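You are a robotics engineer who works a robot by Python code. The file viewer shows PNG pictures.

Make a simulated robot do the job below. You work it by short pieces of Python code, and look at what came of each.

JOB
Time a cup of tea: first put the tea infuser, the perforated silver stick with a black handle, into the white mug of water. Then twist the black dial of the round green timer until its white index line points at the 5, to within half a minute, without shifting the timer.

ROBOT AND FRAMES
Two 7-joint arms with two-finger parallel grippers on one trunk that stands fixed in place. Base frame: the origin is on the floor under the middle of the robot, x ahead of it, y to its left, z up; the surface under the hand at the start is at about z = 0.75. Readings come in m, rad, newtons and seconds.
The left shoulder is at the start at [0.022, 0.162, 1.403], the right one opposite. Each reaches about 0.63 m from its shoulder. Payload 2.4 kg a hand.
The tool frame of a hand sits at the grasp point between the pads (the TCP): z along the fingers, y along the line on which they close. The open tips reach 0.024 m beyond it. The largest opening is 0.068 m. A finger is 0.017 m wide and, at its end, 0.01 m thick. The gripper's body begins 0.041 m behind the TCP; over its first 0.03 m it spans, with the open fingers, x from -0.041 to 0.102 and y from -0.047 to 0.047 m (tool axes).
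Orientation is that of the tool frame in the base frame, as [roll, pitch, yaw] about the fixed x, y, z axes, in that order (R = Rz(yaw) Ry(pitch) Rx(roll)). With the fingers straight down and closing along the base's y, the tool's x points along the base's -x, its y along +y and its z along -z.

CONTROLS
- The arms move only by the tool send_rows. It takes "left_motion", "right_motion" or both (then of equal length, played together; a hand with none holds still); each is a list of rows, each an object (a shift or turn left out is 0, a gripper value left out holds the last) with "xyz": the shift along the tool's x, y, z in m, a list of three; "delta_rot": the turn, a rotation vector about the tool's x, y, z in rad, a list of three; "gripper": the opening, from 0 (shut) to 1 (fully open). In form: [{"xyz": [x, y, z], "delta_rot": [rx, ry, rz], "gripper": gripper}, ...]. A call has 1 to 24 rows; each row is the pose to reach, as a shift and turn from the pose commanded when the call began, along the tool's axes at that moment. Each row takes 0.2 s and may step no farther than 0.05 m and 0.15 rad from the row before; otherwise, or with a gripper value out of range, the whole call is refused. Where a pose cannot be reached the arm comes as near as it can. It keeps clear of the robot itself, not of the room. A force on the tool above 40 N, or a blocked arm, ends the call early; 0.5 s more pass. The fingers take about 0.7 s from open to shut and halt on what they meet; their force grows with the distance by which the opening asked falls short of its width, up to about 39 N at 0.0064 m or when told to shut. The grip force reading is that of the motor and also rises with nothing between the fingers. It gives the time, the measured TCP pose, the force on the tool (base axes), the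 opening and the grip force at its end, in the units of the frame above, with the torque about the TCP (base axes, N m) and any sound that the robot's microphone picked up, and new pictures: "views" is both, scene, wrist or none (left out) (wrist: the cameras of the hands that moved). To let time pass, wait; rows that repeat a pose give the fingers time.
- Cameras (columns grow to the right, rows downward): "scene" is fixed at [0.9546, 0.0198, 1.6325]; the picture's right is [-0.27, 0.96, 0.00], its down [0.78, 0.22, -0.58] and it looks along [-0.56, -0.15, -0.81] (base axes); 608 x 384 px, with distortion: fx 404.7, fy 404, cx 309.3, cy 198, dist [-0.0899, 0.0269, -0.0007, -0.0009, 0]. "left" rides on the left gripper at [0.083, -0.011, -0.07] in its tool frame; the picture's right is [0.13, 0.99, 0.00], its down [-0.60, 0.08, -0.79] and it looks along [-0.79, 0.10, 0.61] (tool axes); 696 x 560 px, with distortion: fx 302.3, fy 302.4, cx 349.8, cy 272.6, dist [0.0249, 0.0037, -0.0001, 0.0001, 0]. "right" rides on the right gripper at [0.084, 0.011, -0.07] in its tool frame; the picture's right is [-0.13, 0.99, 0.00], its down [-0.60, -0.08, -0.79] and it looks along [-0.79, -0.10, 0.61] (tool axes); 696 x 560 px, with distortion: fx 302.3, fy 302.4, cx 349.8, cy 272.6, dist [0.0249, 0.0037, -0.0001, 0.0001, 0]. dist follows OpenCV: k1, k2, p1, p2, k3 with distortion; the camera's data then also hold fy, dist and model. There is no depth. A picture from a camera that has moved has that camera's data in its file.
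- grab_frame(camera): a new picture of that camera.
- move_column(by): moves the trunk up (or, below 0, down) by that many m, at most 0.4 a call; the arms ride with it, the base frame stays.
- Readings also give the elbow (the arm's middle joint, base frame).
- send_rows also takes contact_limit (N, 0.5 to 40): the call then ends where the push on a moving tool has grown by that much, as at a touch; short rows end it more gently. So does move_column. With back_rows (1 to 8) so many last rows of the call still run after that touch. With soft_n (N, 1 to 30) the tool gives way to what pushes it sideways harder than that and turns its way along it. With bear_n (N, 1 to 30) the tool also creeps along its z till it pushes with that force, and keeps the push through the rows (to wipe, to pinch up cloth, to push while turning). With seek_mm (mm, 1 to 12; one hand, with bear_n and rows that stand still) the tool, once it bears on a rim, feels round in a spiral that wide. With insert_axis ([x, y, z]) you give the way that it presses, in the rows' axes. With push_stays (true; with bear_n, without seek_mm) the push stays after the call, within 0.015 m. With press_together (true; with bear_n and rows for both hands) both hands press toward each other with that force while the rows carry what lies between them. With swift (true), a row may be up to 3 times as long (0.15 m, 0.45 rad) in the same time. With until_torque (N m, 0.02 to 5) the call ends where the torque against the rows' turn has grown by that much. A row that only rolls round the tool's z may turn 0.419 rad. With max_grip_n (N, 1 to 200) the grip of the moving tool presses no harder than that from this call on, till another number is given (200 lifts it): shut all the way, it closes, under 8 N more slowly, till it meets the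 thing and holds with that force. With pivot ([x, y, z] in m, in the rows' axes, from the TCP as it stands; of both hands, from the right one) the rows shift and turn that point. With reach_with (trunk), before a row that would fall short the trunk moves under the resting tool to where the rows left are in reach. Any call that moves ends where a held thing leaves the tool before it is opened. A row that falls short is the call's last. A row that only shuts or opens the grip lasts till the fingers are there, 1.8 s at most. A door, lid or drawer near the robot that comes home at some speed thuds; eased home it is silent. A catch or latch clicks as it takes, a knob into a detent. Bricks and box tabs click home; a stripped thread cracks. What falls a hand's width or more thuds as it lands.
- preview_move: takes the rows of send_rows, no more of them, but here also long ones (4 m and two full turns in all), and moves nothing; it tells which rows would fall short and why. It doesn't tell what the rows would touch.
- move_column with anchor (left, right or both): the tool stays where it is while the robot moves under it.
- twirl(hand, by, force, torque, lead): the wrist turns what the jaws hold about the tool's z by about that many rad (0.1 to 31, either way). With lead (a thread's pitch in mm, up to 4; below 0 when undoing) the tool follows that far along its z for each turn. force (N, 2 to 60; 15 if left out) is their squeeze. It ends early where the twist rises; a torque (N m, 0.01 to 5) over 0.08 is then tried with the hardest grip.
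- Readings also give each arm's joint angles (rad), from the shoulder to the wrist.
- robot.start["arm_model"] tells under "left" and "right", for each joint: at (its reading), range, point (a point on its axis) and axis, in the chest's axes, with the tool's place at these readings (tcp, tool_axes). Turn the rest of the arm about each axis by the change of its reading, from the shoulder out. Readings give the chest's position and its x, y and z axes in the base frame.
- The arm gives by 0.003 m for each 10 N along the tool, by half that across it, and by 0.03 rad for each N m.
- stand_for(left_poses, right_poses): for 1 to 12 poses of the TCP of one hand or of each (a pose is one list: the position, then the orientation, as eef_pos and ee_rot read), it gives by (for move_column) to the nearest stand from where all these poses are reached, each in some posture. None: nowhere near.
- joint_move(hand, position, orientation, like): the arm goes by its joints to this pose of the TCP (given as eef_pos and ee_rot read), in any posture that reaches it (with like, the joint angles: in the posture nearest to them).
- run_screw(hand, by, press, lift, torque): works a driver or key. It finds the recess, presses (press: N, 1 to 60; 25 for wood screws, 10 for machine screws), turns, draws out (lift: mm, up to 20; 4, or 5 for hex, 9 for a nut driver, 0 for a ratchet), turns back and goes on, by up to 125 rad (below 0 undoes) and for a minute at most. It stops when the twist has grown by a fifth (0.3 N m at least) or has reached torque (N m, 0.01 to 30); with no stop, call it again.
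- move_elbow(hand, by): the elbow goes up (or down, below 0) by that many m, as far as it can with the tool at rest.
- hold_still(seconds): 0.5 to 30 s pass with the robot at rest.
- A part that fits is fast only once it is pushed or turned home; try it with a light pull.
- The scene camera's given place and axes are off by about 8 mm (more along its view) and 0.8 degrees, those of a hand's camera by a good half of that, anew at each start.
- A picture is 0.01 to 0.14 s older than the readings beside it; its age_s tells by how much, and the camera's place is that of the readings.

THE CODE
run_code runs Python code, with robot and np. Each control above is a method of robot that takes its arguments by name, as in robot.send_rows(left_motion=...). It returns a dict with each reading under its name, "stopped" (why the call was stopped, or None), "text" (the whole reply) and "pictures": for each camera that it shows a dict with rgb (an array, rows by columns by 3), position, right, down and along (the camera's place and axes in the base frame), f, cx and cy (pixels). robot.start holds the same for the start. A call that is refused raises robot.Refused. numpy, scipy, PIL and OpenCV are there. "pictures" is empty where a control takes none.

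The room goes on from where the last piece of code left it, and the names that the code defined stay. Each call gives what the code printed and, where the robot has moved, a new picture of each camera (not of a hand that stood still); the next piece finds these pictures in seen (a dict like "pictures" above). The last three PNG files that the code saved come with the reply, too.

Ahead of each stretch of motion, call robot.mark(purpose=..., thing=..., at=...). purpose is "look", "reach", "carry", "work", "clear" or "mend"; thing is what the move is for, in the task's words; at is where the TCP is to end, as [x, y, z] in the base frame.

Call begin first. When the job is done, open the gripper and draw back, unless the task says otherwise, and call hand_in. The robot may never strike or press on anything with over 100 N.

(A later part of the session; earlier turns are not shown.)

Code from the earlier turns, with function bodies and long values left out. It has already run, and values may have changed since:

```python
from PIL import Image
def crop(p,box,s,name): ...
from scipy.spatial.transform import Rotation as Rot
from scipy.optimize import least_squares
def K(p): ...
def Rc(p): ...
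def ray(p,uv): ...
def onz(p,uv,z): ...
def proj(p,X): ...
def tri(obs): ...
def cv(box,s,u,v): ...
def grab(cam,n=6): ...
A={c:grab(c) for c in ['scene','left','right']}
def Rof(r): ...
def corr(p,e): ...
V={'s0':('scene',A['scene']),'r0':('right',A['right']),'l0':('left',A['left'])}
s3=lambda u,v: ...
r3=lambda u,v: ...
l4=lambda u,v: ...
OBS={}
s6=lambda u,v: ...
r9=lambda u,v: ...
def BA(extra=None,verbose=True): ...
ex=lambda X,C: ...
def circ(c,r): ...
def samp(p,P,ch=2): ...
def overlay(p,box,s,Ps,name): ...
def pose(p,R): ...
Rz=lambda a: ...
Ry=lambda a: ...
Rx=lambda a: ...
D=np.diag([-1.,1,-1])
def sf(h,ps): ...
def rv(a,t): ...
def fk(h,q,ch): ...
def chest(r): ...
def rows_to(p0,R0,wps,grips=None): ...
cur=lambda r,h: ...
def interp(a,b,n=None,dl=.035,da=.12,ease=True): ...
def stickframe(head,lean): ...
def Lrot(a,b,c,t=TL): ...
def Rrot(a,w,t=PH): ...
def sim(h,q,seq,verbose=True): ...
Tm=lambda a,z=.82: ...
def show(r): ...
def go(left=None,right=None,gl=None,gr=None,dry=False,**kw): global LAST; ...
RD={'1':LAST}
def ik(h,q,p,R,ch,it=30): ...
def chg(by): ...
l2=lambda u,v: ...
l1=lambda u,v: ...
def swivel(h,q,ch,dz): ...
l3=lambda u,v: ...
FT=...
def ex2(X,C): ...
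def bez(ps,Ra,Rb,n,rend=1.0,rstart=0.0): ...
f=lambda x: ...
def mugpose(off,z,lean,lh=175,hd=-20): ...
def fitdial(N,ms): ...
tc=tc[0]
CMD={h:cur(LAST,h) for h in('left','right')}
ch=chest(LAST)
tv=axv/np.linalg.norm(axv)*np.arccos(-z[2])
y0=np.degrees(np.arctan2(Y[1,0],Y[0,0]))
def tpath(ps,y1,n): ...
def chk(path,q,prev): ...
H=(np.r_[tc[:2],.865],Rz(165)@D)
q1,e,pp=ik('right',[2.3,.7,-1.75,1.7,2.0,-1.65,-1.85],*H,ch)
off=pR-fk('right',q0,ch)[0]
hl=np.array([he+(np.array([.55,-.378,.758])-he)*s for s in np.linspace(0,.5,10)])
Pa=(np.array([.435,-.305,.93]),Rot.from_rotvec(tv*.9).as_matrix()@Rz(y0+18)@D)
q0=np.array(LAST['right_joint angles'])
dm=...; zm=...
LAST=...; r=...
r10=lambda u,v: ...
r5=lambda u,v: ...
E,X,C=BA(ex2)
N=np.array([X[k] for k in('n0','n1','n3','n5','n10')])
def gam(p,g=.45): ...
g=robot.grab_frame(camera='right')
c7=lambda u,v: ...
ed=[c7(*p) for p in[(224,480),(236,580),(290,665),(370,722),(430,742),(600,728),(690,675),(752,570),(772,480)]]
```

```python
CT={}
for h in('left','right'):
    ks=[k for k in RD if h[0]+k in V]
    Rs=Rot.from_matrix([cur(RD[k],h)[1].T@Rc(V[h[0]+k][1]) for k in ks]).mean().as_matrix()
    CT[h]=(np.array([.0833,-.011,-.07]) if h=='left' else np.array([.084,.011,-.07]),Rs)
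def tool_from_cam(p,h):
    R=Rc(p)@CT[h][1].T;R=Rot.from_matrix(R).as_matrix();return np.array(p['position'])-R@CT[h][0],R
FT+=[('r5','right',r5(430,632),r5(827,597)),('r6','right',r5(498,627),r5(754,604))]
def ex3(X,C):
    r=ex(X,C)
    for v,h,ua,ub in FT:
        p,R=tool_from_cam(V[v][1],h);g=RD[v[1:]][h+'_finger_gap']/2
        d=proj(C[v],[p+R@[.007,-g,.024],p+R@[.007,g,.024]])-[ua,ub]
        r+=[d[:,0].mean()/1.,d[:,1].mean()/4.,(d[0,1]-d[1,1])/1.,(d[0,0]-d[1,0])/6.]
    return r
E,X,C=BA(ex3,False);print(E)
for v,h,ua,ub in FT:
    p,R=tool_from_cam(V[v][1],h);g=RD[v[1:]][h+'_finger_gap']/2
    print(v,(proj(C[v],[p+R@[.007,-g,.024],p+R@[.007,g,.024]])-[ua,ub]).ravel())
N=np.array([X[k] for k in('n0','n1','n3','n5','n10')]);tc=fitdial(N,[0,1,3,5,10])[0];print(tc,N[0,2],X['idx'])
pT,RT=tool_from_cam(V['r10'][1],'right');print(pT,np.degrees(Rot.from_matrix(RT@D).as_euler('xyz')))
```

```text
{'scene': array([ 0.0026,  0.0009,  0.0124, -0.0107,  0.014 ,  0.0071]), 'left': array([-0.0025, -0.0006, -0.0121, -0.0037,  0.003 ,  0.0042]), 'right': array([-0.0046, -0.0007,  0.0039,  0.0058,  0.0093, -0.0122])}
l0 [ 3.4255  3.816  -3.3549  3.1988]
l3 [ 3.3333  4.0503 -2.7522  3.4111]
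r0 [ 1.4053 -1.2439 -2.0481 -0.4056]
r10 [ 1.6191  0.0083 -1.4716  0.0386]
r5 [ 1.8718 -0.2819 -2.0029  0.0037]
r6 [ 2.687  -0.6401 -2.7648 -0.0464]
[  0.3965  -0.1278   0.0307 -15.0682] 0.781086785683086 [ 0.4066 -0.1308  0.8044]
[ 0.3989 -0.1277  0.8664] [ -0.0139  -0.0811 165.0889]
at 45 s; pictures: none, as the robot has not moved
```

```python
CMD['right']=(pT,RT)
Tg=(np.array([tc[0],tc[1],.8205]),Rz(165)@D)
r=go(right=bez([pT,Tg[0]+[0,0,.025],Tg[0]],RT,Tg[1],5),gr=[.5,.4,.35,.35,.35])
V['r11']=('right',grab('right',6));RD['11']=LAST
pT,RT=tool_from_cam(V['r11'][1],'right');print(pT,np.degrees(Rot.from_matrix(RT@D).as_euler('xyz')))
overlay(gam(corr(V['r11'][1],E['right']),.55),(220,30,500,310),4,[circ([*tc[:2],.7811],.0307),circ([*tc[:2],.7926],.0194),N,[X['idx']]],'a.png')
```

```text
preview: every row is in reach
stopped: None t 46.0
left eef_pos=[0.4583, 0.0613, 0.9609] ee_rot=[3.107, 1.476, 2.061] wrist_force=[0.2, 1.0, 0.1] ft_torque=[0.02, 0.02, -0.01] finger_gap=0.0678 finger_force=0.2 joint angles=[2.616, 0.942, -2.314, 1.96, 0.813, 0.262, 1.105] elbow=[0.2012, 0.3456, 1.0163]
right eef_pos=[0.3964, -0.1265, 0.8199] ee_rot=[-3.139, 0.003, -0.259] wrist_force=[-1.3, 0.3, -0.6] ft_torque=[-0.02, -0.04, 0.03] finger_gap=0.0234 finger_force=0.0 joint angles=[2.152, 0.757, -1.702, 1.833, 1.829, -1.602, -1.819] elbow=[0.2631, -0.3074, 0.9745]
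{"right joints allow a turn about the tool's z of": [5.061, -1.222], 'trunk travel left (down, up)': [-0.133, 0.717], 'chest position': [0.0658, -0.0, 0.9179], 'chest axes': [[0.9682, -0.0001, -0.2502], [0.0, 1.0, -0.0002], [0.2502, 0.0002, 0.9682]]}
right err [-0.0001  0.0013 -0.0006] [0.0033 0.0022 0.0028]
[ 0.3966 -0.1258  0.8203] [ -0.0315  -0.1353 165.1269]
at 46 s; pictures: scene, right, a.png
```

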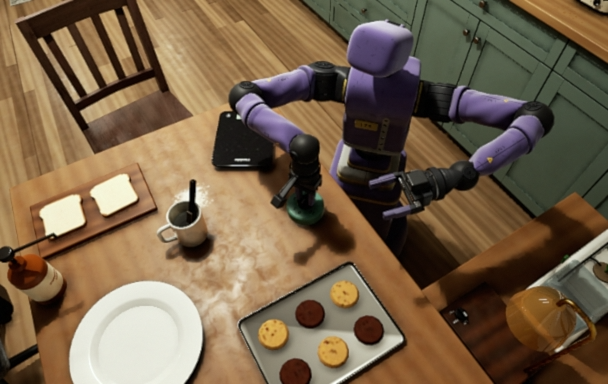

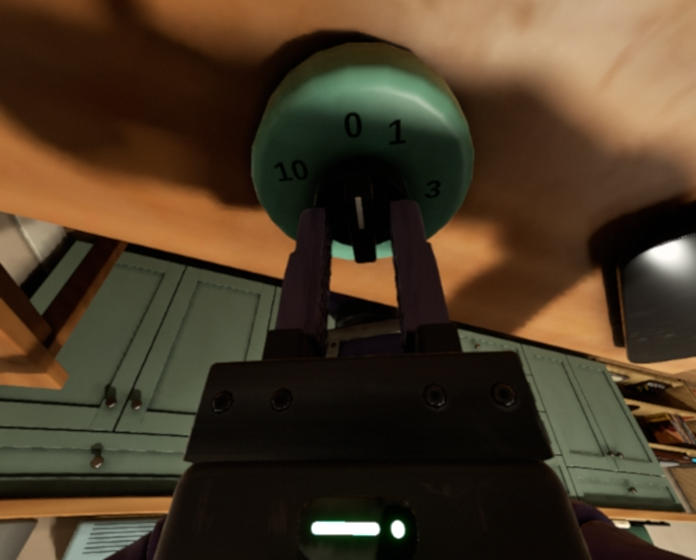

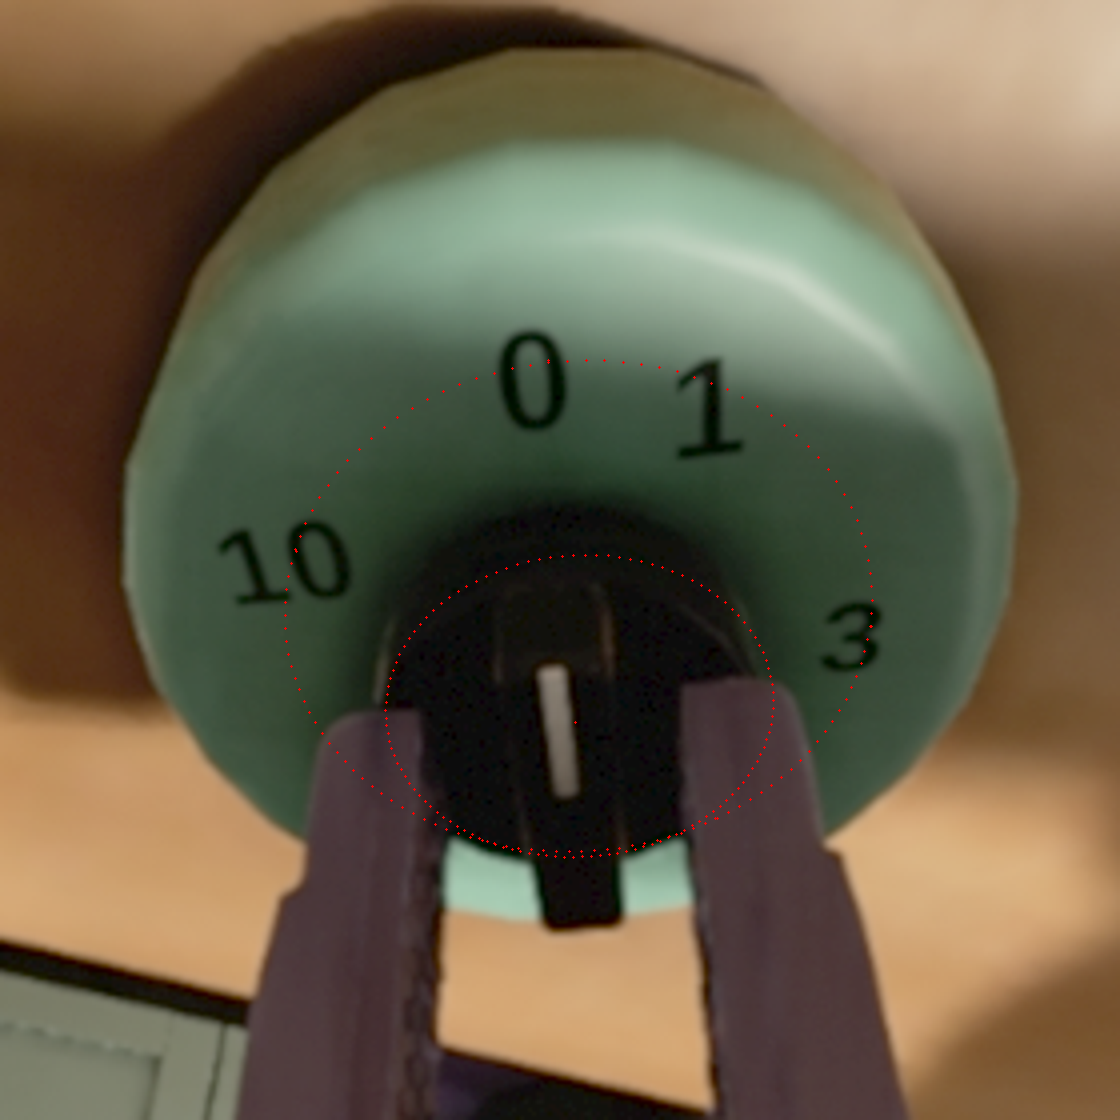

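```python
def dialfit(p,obs,idx=None):
    pc=corr(p,E['right']);pT,RT=tool_from_cam(p,'right');ms=np.array(list(obs));uv=np.array(list(obs.values()))
    f=lambda x:(proj(pc,x[:3]+.0307*np.c_[np.cos(np.radians(x[3]-30*ms)),np.sin(np.radians(x[3]-30*ms)),0*ms])-uv).ravel()
    s=least_squares(f,[.3965,-.1278,.781,-15],x_scale=[.001,.001,.001,1]);x=s.x
    yaw=np.degrees(Rot.from_matrix(RT@D).as_euler('xyz'))[2]
    print('centre',x,'in tool',RT.T@(x[:3]-pT),'res',np.abs(s.fun).max(),'hand yaw',yaw,'minutes by hand',((x[3]-(yaw-180)+15)%360-15)/30)
    if idx is not None:
        a,b=[onz(pc,q,x[2]+.0233) for q in idx];d=a-b;an=np.degrees(np.arctan2(d[1],d[0]));print('index',an,'minutes',((x[3]-an+15)%360-15)/30)
    return x
r11=lambda u,v:cv((220,30),4,u,v)
dialfit(V['r11'][1],{0:r11(532,381),1:r11(708,411),3:r11(852,638),10:r11(286,565)},[r11(552,666),r11(567,798)])
```

```text
centre [  0.395   -0.1259   0.7805 -14.9044] in tool [-0.0014  0.0005  0.0398] res 0.48024003385825154 hand yaw 165.12687872651676 minutes by hand -0.0010425795184126822
index -15.010479715825786 minutes 0.0035360352263390147
at 46 s; pictures: none, as the robot has not moved
```

```python
r=robot.send_rows(right_motion=[{'xyz':[-.001,.0003,.0025],'gripper':.2},{'xyz':[-.001,.0003,.0025],'gripper':0}],max_grip_n=20);show(r)
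robot.mark(purpose='work',thing='black dial of the green timer',at=[float(tc[0]),float(tc[1]),.818])
if r['stopped'] is None and .005<r['right_finger_gap']<.013:
    r=robot.send_rows(right_motion=[{'delta_rot':[0,0,a]} for a in(.03,.1,.2,.3)],bear_n=5);show(r)
LAST=r
V['r12']=('right',grab('right',6))
crop(gam(V['r12'][1],.55),(220,30,500,310),4,'a.png')
```

```text
stopped: None t 47.2
left eef_pos=[0.4584, 0.0612, 0.9609] ee_rot=[3.11, 1.475, 2.062] wrist_force=[-0.3, -0.2, 0.2] ft_torque=[0.01, 0.02, -0.03] finger_gap=0.0678 finger_force=0.0 joint angles=[2.616, 0.944, -2.314, 1.96, 0.813, 0.262, 1.105] elbow=[0.2012, 0.3456, 1.0163]
right eef_pos=[0.394, -0.1257, 0.8164] ee_rot=[-3.139, 0.001, -0.265] wrist_force=[-0.7, 0.5, 0.7] ft_torque=[0.01, -0.02, 0.04] finger_gap=0.0094 finger_force=22.6 joint angles=[2.149, 0.764, -1.703, 1.854, 1.822, -1.595, -1.799] elbow=[0.2617, -0.309, 0.9746]
{"right joints allow a turn about the tool's z of": [5.061, -1.222], 'trunk travel left (down, up)': [-0.133, 0.717], 'chest position': [0.066, -0.0, 0.9178], 'chest axes': [[0.9681, 0.0, -0.2504], [0.0, 1.0, -0.0002], [0.2504, 0.0002, 0.9681]]}
stopped: None t 48.4
left eef_pos=[0.4583, 0.0615, 0.9608] ee_rot=[3.112, 1.476, 2.065] wrist_force=[-0.1, 0.4, -0.2] ft_torque=[-0.02, -0.03, 0.01] finger_gap=0.0678 finger_force=0.1 joint angles=[2.615, 0.941, -2.314, 1.957, 0.813, 0.264, 1.105] elbow=[0.2023, 0.3416, 1.016]
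right eef_pos=[0.3943, -0.1253, 0.8163] ee_rot=[-3.138, 0.001, -0.558] wrist_force=[-1.0, 0.2, 5.0] ft_torque=[0.02, -0.03, 0.0] finger_gap=0.0094 finger_force=22.4 joint angles=[2.15, 0.761, -1.709, 1.848, 1.822, -1.592, -1.51] elbow=[0.2617, -0.309, 0.9746]
{"right joints allow a turn about the tool's z of": [4.712, -1.396], 'trunk travel left (down, up)': [-0.133, 0.717], 'chest position': [0.0663, 0.0008, 0.9187], 'chest axes': [[0.9684, -0.0001, -0.2495], [0.0, 1.0, -0.0004], [0.2495, 0.0004, 0.9684]]}
at 48 s; pictures: scene, right, a.png
```

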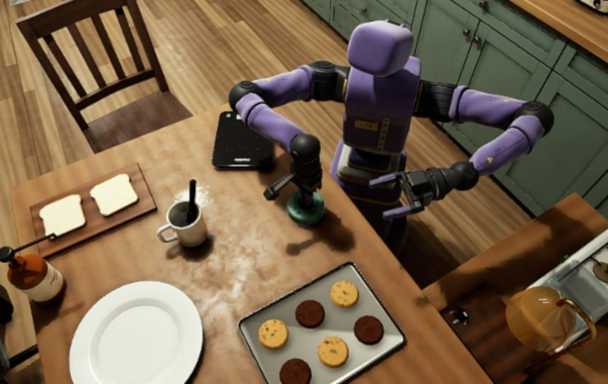

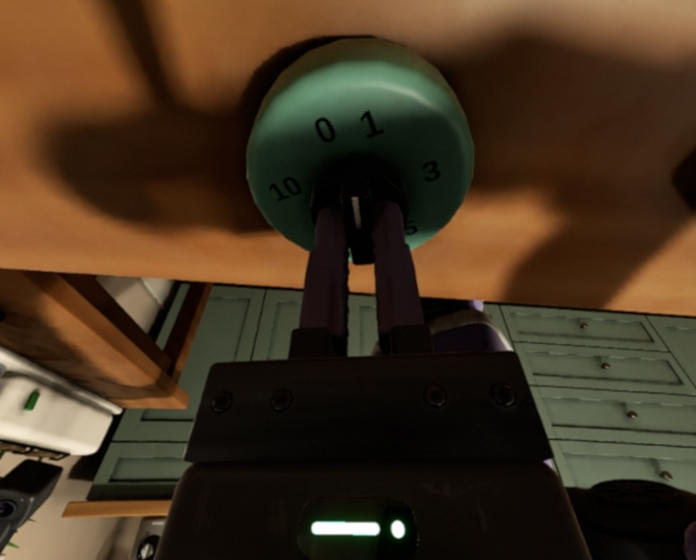

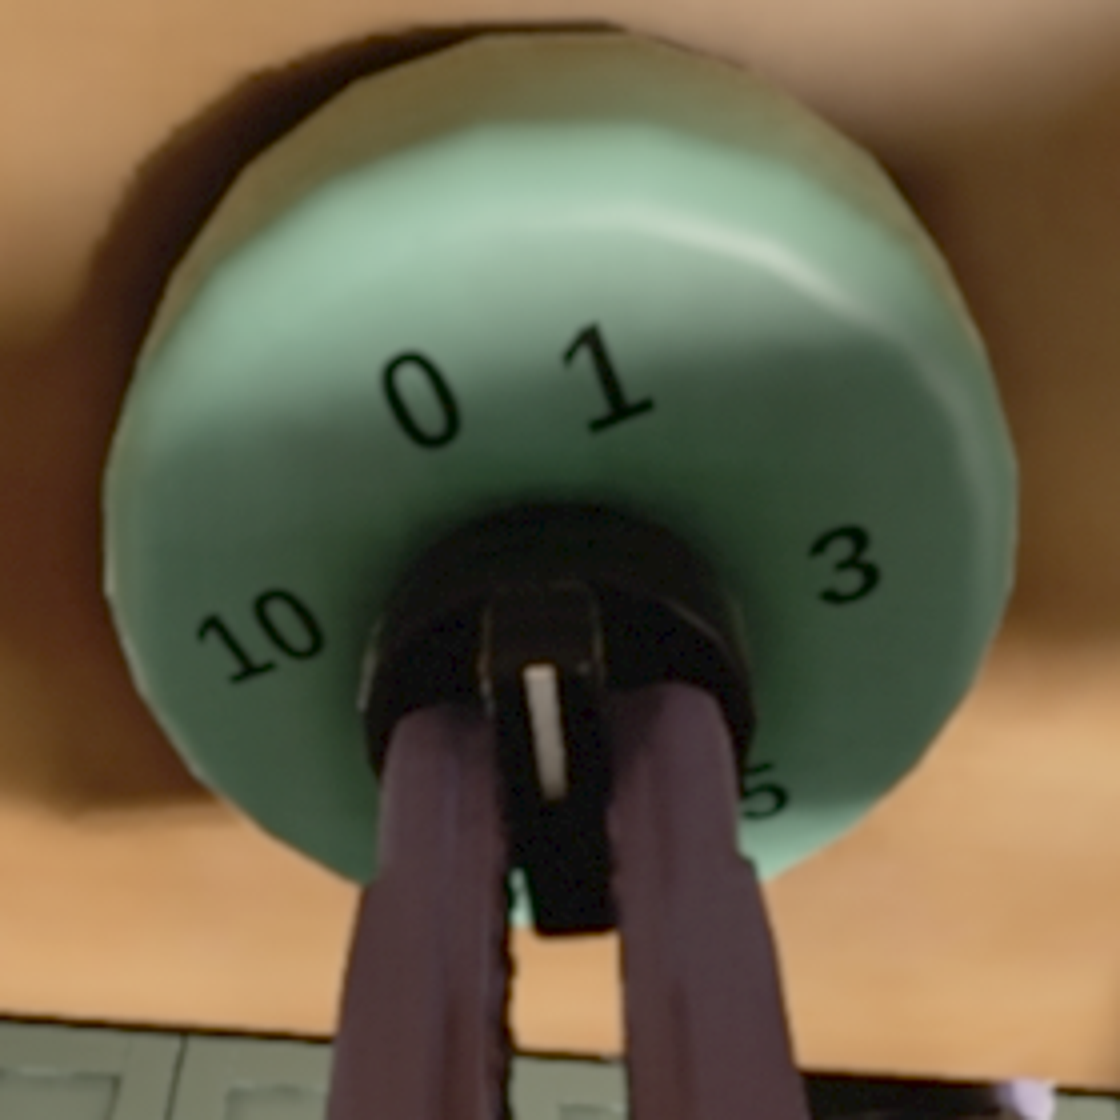

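```python
x=dialfit(V['r12'][1],{0:r11(420,400),1:r11(605,379),3:r11(846,565),10:r11(262,636)},[r11(540,665),r11(554,799)])
print(LAST['text'][-400:])
rem=np.radians(150.5)-.297
ts=np.arange(1,13)/12;ts=.5*ts+.5*(3*ts**2-2*ts**3)
rows=[{'delta_rot':[0,0,float(rem*t)]} for t in ts]
pv=robot.preview_move(right_motion=rows)['text'];print(pv)
if abs(x[3]+15)<2 and 'every row' in pv:
    r=robot.send_rows(right_motion=rows,bear_n=5,until_torque=.5);show(r);LAST=r
    V['r13']=('right',grab('right',6))
    crop(gam(V['r13'][1],.55),(220,30,500,310),4,'a.png')
```

```text
centre [  0.3963  -0.1265   0.7794 -15.3457] in tool [ 0.0005 -0.0003  0.0373] res 0.7367093063399182 hand yaw 147.9797731263513 minutes by hand 0.5558192095121526
index -33.01227019590566 minutes 0.5888873202540509
]
right_finger_gap: 0.0094
right_finger_force: 22.4
right_joint angles: [2.15, 0.761, -1.709, 1.848, 1.822, -1.592, -1.51]
right_elbow: [0.2617, -0.309, 0.9746]
right joints allow a turn about the tool's z of: [4.712, -1.396]
trunk travel left (down, up): [-0.133, 0.717]
chest position: [0.0663, 0.0008, 0.9187]
chest axes: [[0.9684, -0.0001, -0.2495], [0.0, 1.0, -0.0004], [0.2495, 0.0004, 0.9684]]
every row is in reach
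stopped: None t 51.2
left eef_pos=[0.4583, 0.0611, 0.961] ee_rot=[3.106, 1.478, 2.06] wrist_force=[-0.7, 0.1, -1.3] ft_torque=[-0.01, 0.0, 0.01] finger_gap=0.0678 finger_force=0.2 joint angles=[2.615, 0.942, -2.314, 1.957, 0.812, 0.264, 1.105] elbow=[0.2023, 0.3416, 1.016]
right eef_pos=[0.3942, -0.1255, 0.8163] ee_rot=[-3.138, 0.0, -2.893] wrist_force=[0.0, -1.8, 5.4] ft_torque=[0.07, 0.02, 0.03] finger_gap=0.0094 finger_force=21.9 joint angles=[2.19, 0.752, -1.761, 1.848, 1.843, -1.564, 0.82] elbow=[0.2593, -0.3049, 0.9773]
{"right joints allow a turn about the tool's z of": [2.269, -3.84], 'trunk travel left (down, up)': [-0.133, 0.717], 'chest position': [0.0664, 0.0003, 0.9187], 'chest axes': [[0.9683, 0.0, -0.2496], [0.0, 1.0, 0.0], [0.2496, -0.0001, 0.9683]]}
at 51 s; pictures: scene, right, a.png
```

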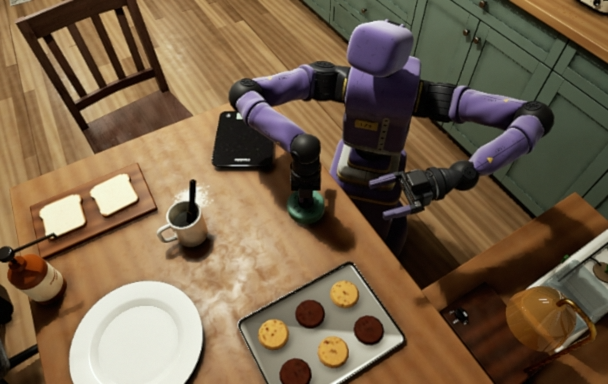

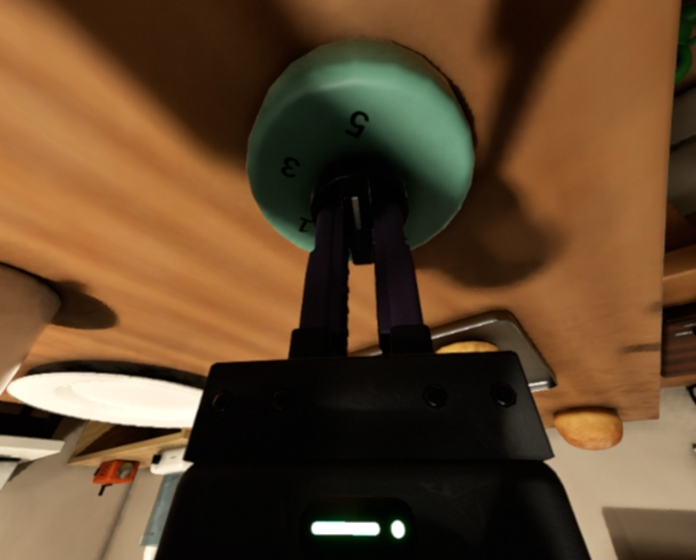

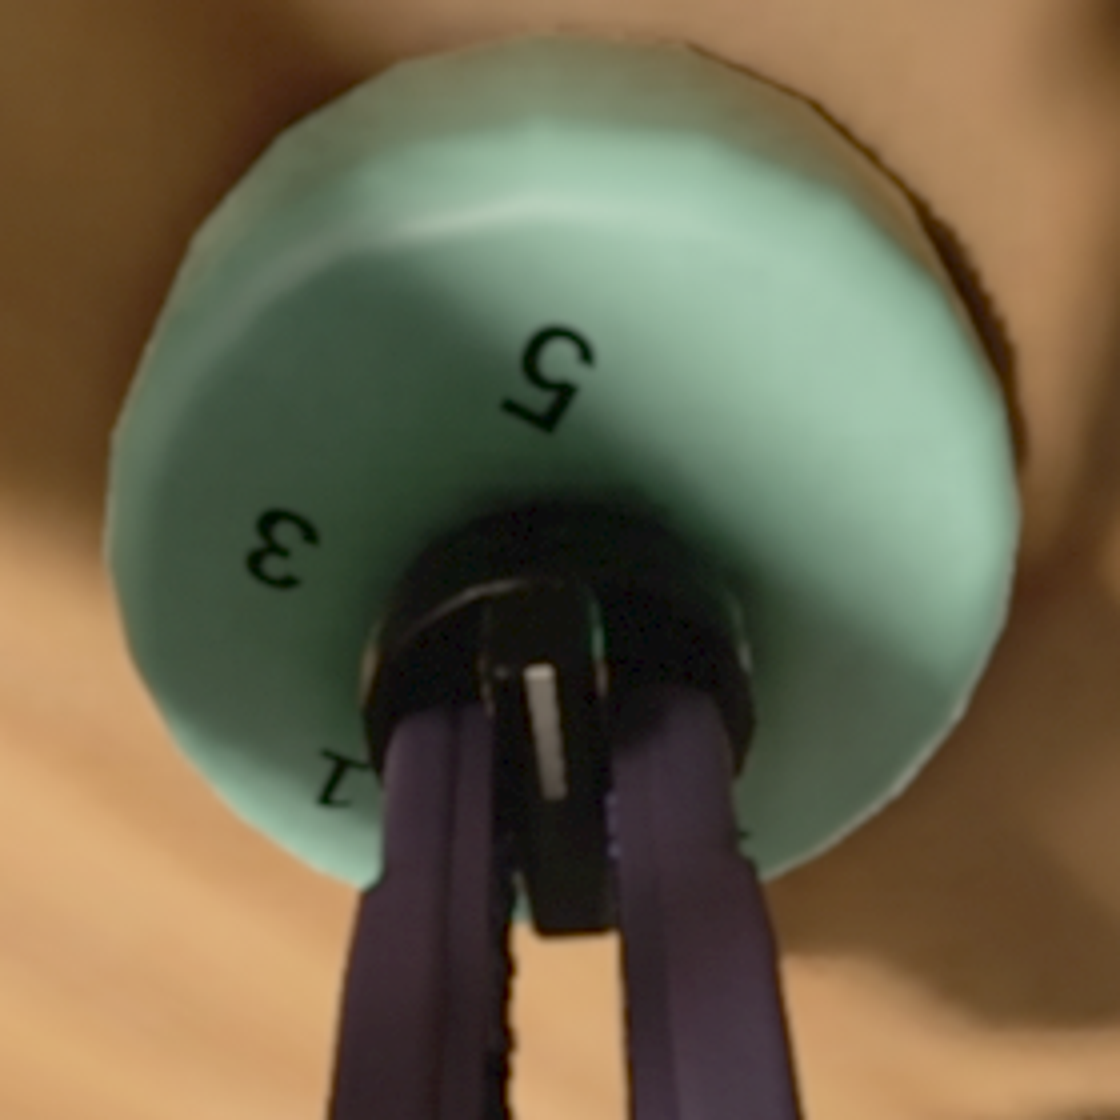

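```python
x=dialfit(V['r13'][1],{1:r11(342,779),3:r11(283,549),5:r11(549,380)},[r11(539,665),r11(554,799)])
s=grab('scene',6)
Image.fromarray(np.hstack([np.array(Image.fromarray(gam(p,.7)['rgb']).crop((278,180,334,236)).resize((672,672),Image.BICUBIC)) for p in(A['scene'],s)])).save('a.png')
```

```text
centre [  0.3948  -0.126    0.7774 -19.0964] in tool [-0.001   0.0001  0.0393] res 0.5961378023292241 hand yaw 14.206206825070208 minutes by hand 4.889912692183474
index -166.47804220492614 minutes 4.912720993183353
at 51 s; pictures: a.png
```

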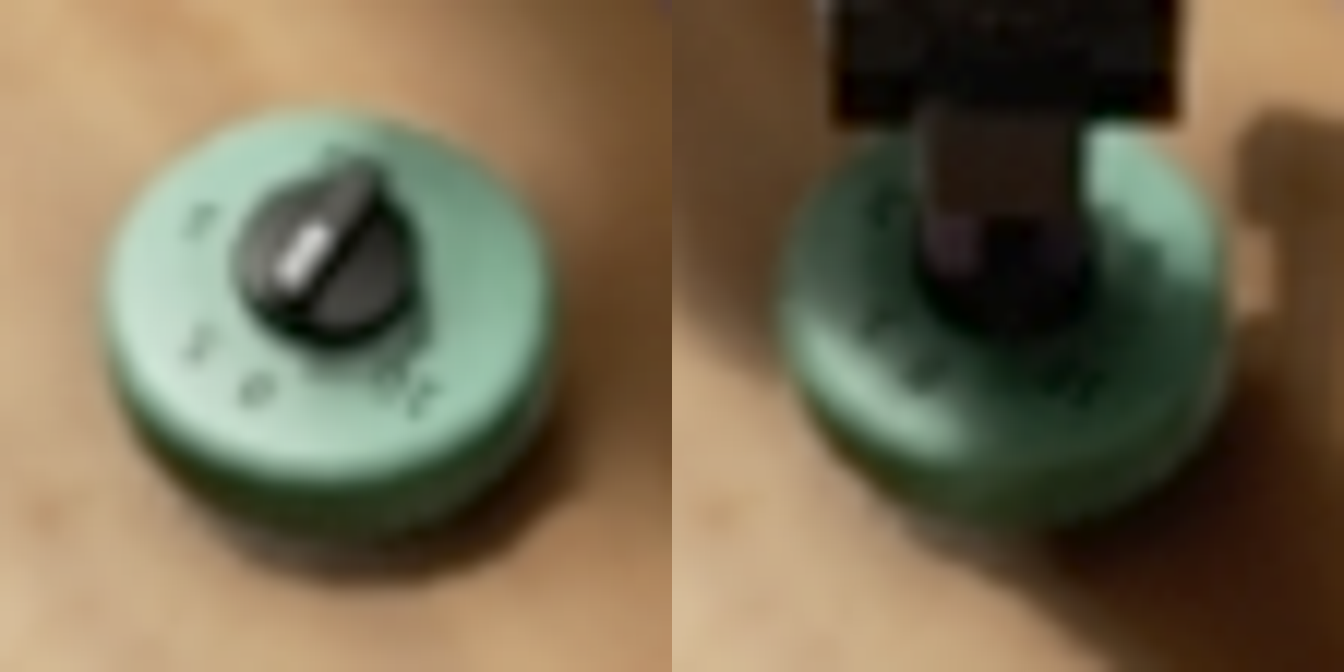

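```python
p,R=cur(LAST,'right')
robot.mark(purpose='clear',thing='black dial of the green timer',at=(p+[0,0,.11]).tolist())
rows=[{'gripper':.4}]+[{'xyz':[0,0,-d],'gripper':g} for d,g in zip((.012,.035,.065,.095,.11),(.5,.7,.9,1,1))]
pv=robot.preview_move(right_motion=rows)['text'];print(pv)
ch=chest(LAST);chk([(p+[0,0,d],R) for d in(.04,.08,.11)],LAST['right_joint angles'],R)
if 'every row' in pv:
    r=robot.send_rows(right_motion=rows);show(r);LAST=r
    V['r14']=('right',grab('right',6))
    crop(gam(V['r14'][1],.6),(260,0,460,200),5,'a.png');crop(grab('scene',6),(0,0,608,384),3,'b.png')
```

```text
every row is in reach
[ 2.26  0.73 -1.72  1.77  1.92 -1.65  0.78] cam [ 0.299 -0.138  0.931] fore 0.106 el 1.00 0.000
[ 2.34  0.7  -1.68  1.68  1.99 -1.75  0.75] cam [ 0.299 -0.138  0.971] fore 0.098 el 1.01 0.000
[ 2.39  0.66 -1.65  1.59  2.03 -1.83  0.72] cam [ 0.299 -0.138  1.001] fore 0.091 el 1.02 0.000
stopped: None t 53.5
left eef_pos=[0.4583, 0.0615, 0.9609] ee_rot=[3.11, 1.476, 2.064] wrist_force=[-1.1, 0.1, -0.3] ft_torque=[-0.03, 0.01, 0.02] finger_gap=0.0678 finger_force=0.1 joint angles=[2.616, 0.942, -2.314, 1.96, 0.812, 0.262, 1.105] elbow=[0.2048, 0.3455, 1.0148]
right eef_pos=[0.3949, -0.1263, 0.9256] ee_rot=[-3.139, 0.002, -2.893] wrist_force=[0.4, 0.3, 0.2] ft_torque=[0.0, -0.02, 0.01] finger_gap=0.0676 finger_force=0.0 joint angles=[2.4, 0.658, -1.648, 1.593, 2.039, -1.833, 0.731] elbow=[0.2518, -0.2874, 1.0268]
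{"right joints allow a turn about the tool's z of": [2.618, -3.665], 'trunk travel left (down, up)': [-0.132, 0.718], 'chest position': [0.0657, 0.0004, 0.9191], 'chest axes': [[0.9682, -0.0001, -0.2501], [0.0, 1.0, -0.0004], [0.2501, 0.0004, 0.9682]]}
at 53 s; pictures: scene, right, a.png, b.png
```

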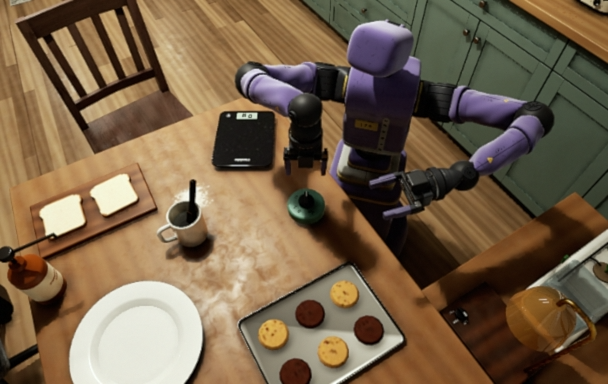

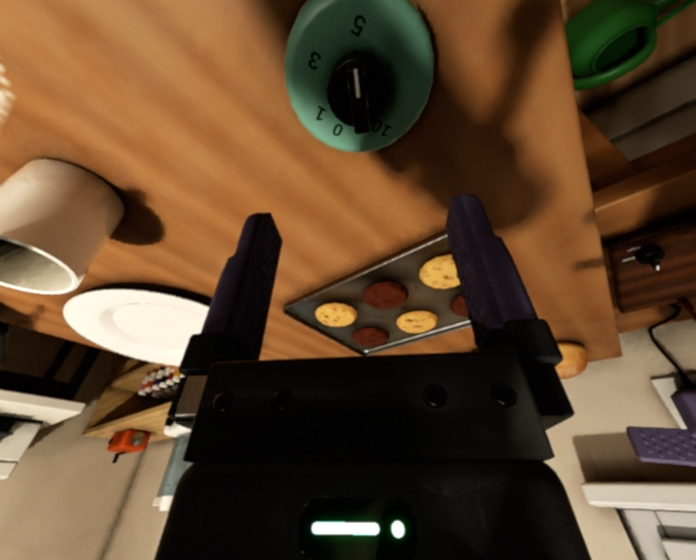

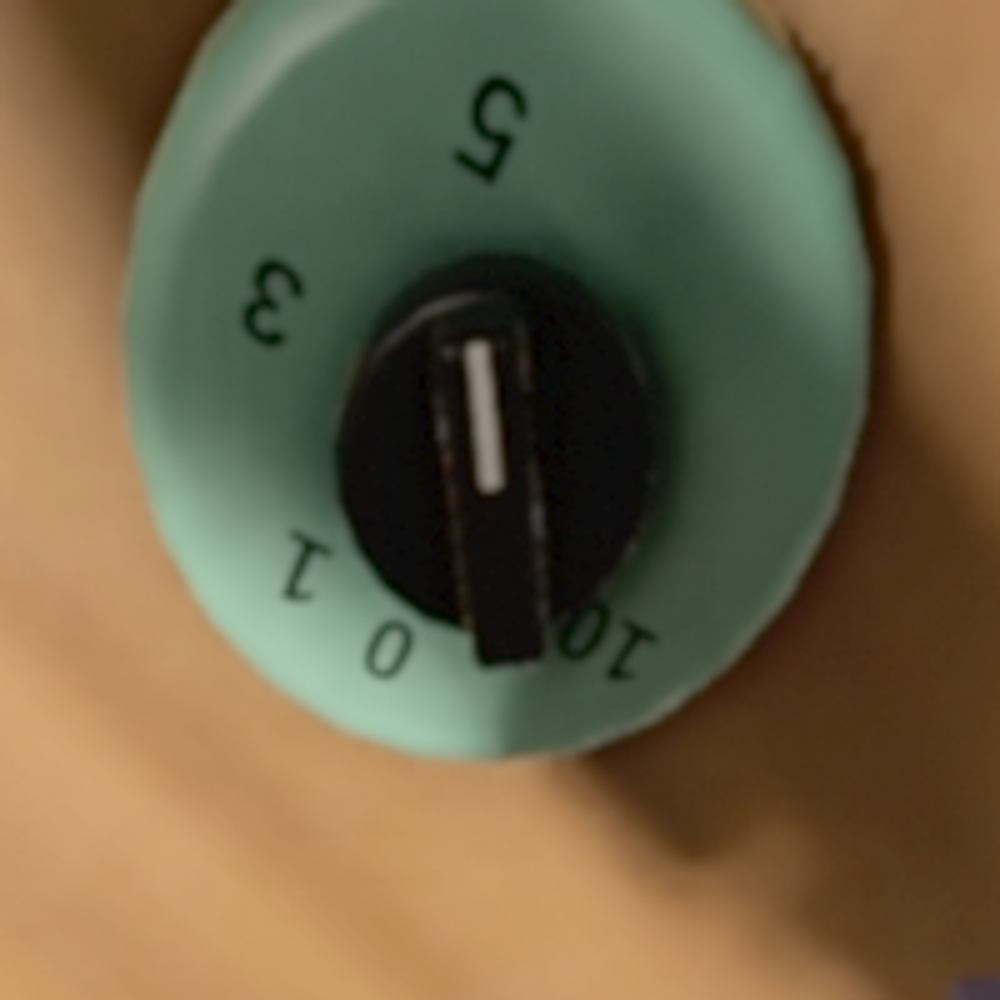

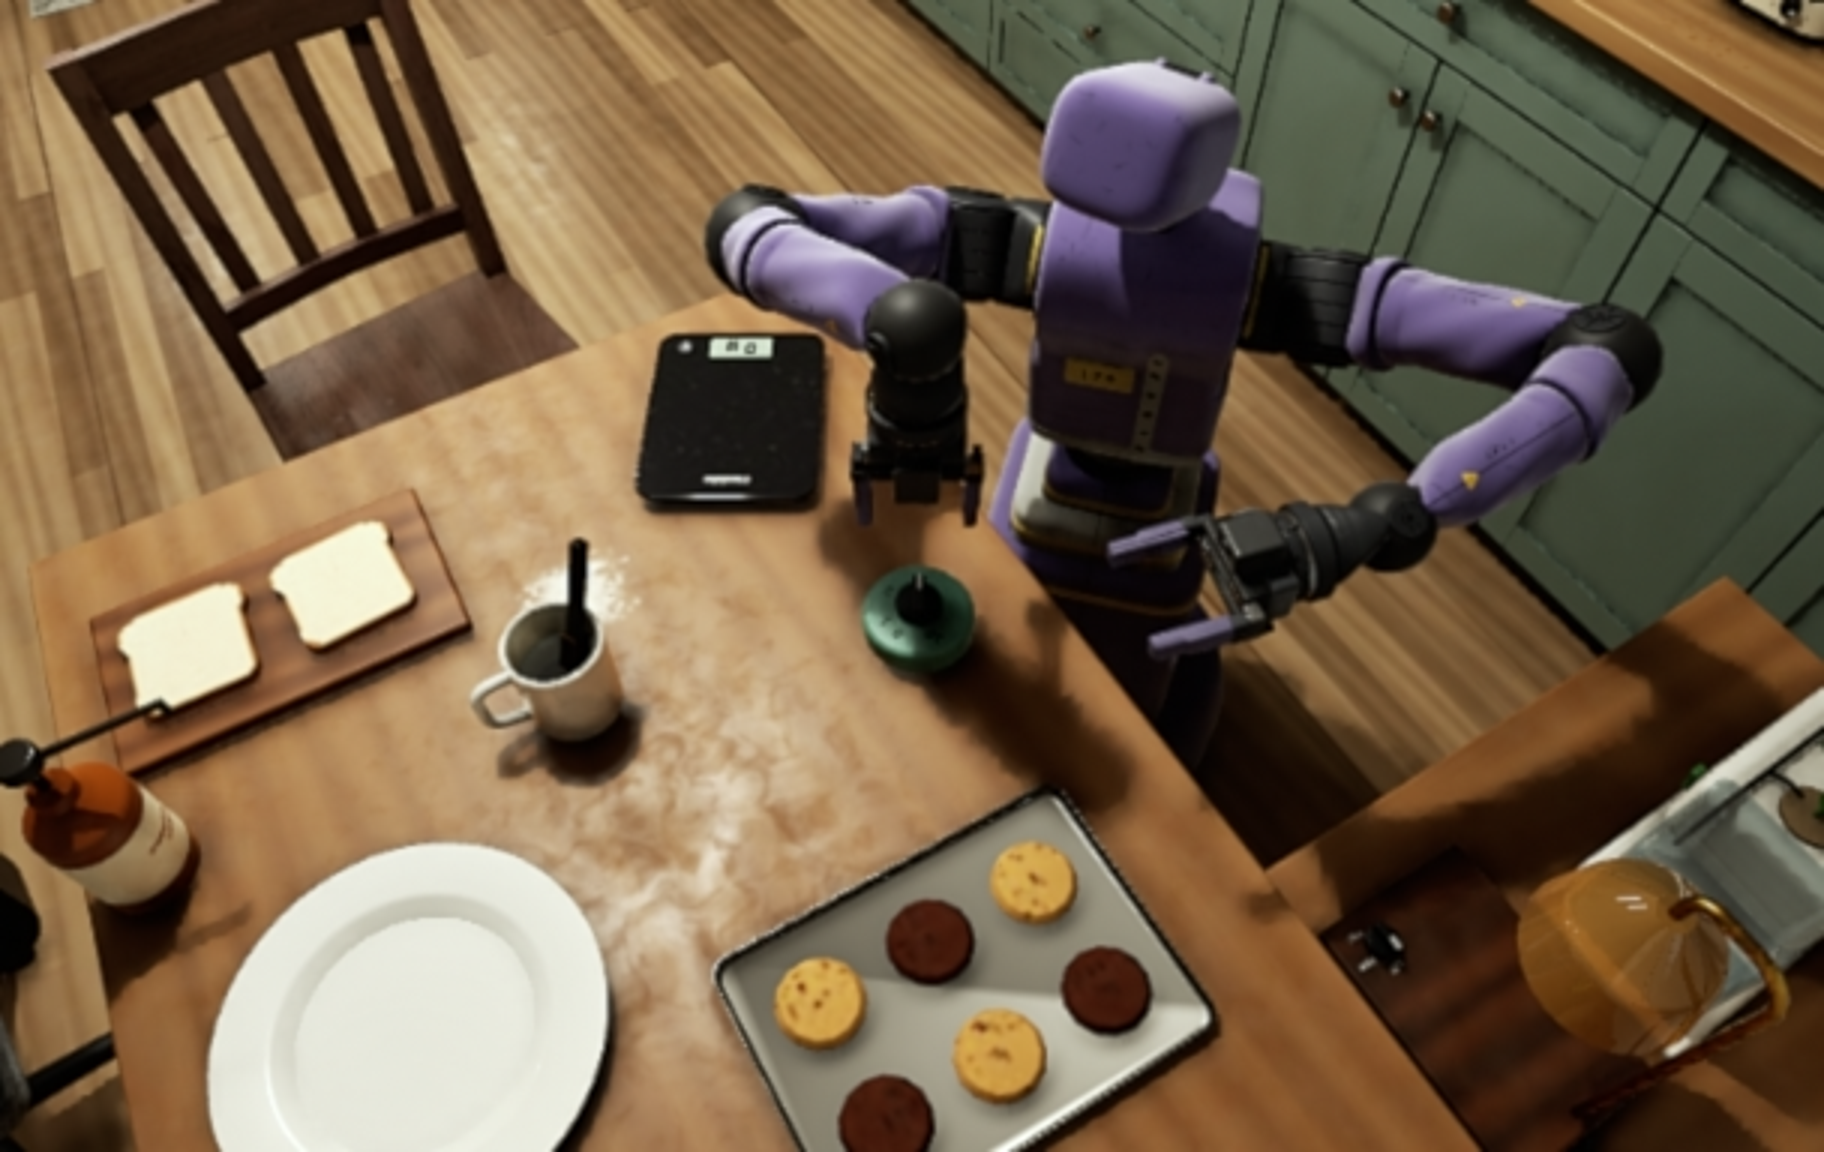

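```python
c5=lambda u,v:cv((260,0),5,u,v)
dialfit(V['r14'][1],{0:c5(388,650),1:c5(306,569),3:c5(273,303),5:c5(491,130),10:c5(607,642)},[c5(477,340),c5(491,493)])
```

```text
centre [  0.3941  -0.1264   0.7804 -20.2147] in tool [0.0001 0.0013 0.1467] res 0.6084599363321104 hand yaw 14.247173684039268 minutes by hand 4.85127247803062
index -165.43686324215517 minutes 4.840740375570435
at 53 s; pictures: none, as the robot has not moved
```

Request:
hand_in()

```text
Handed in.
```

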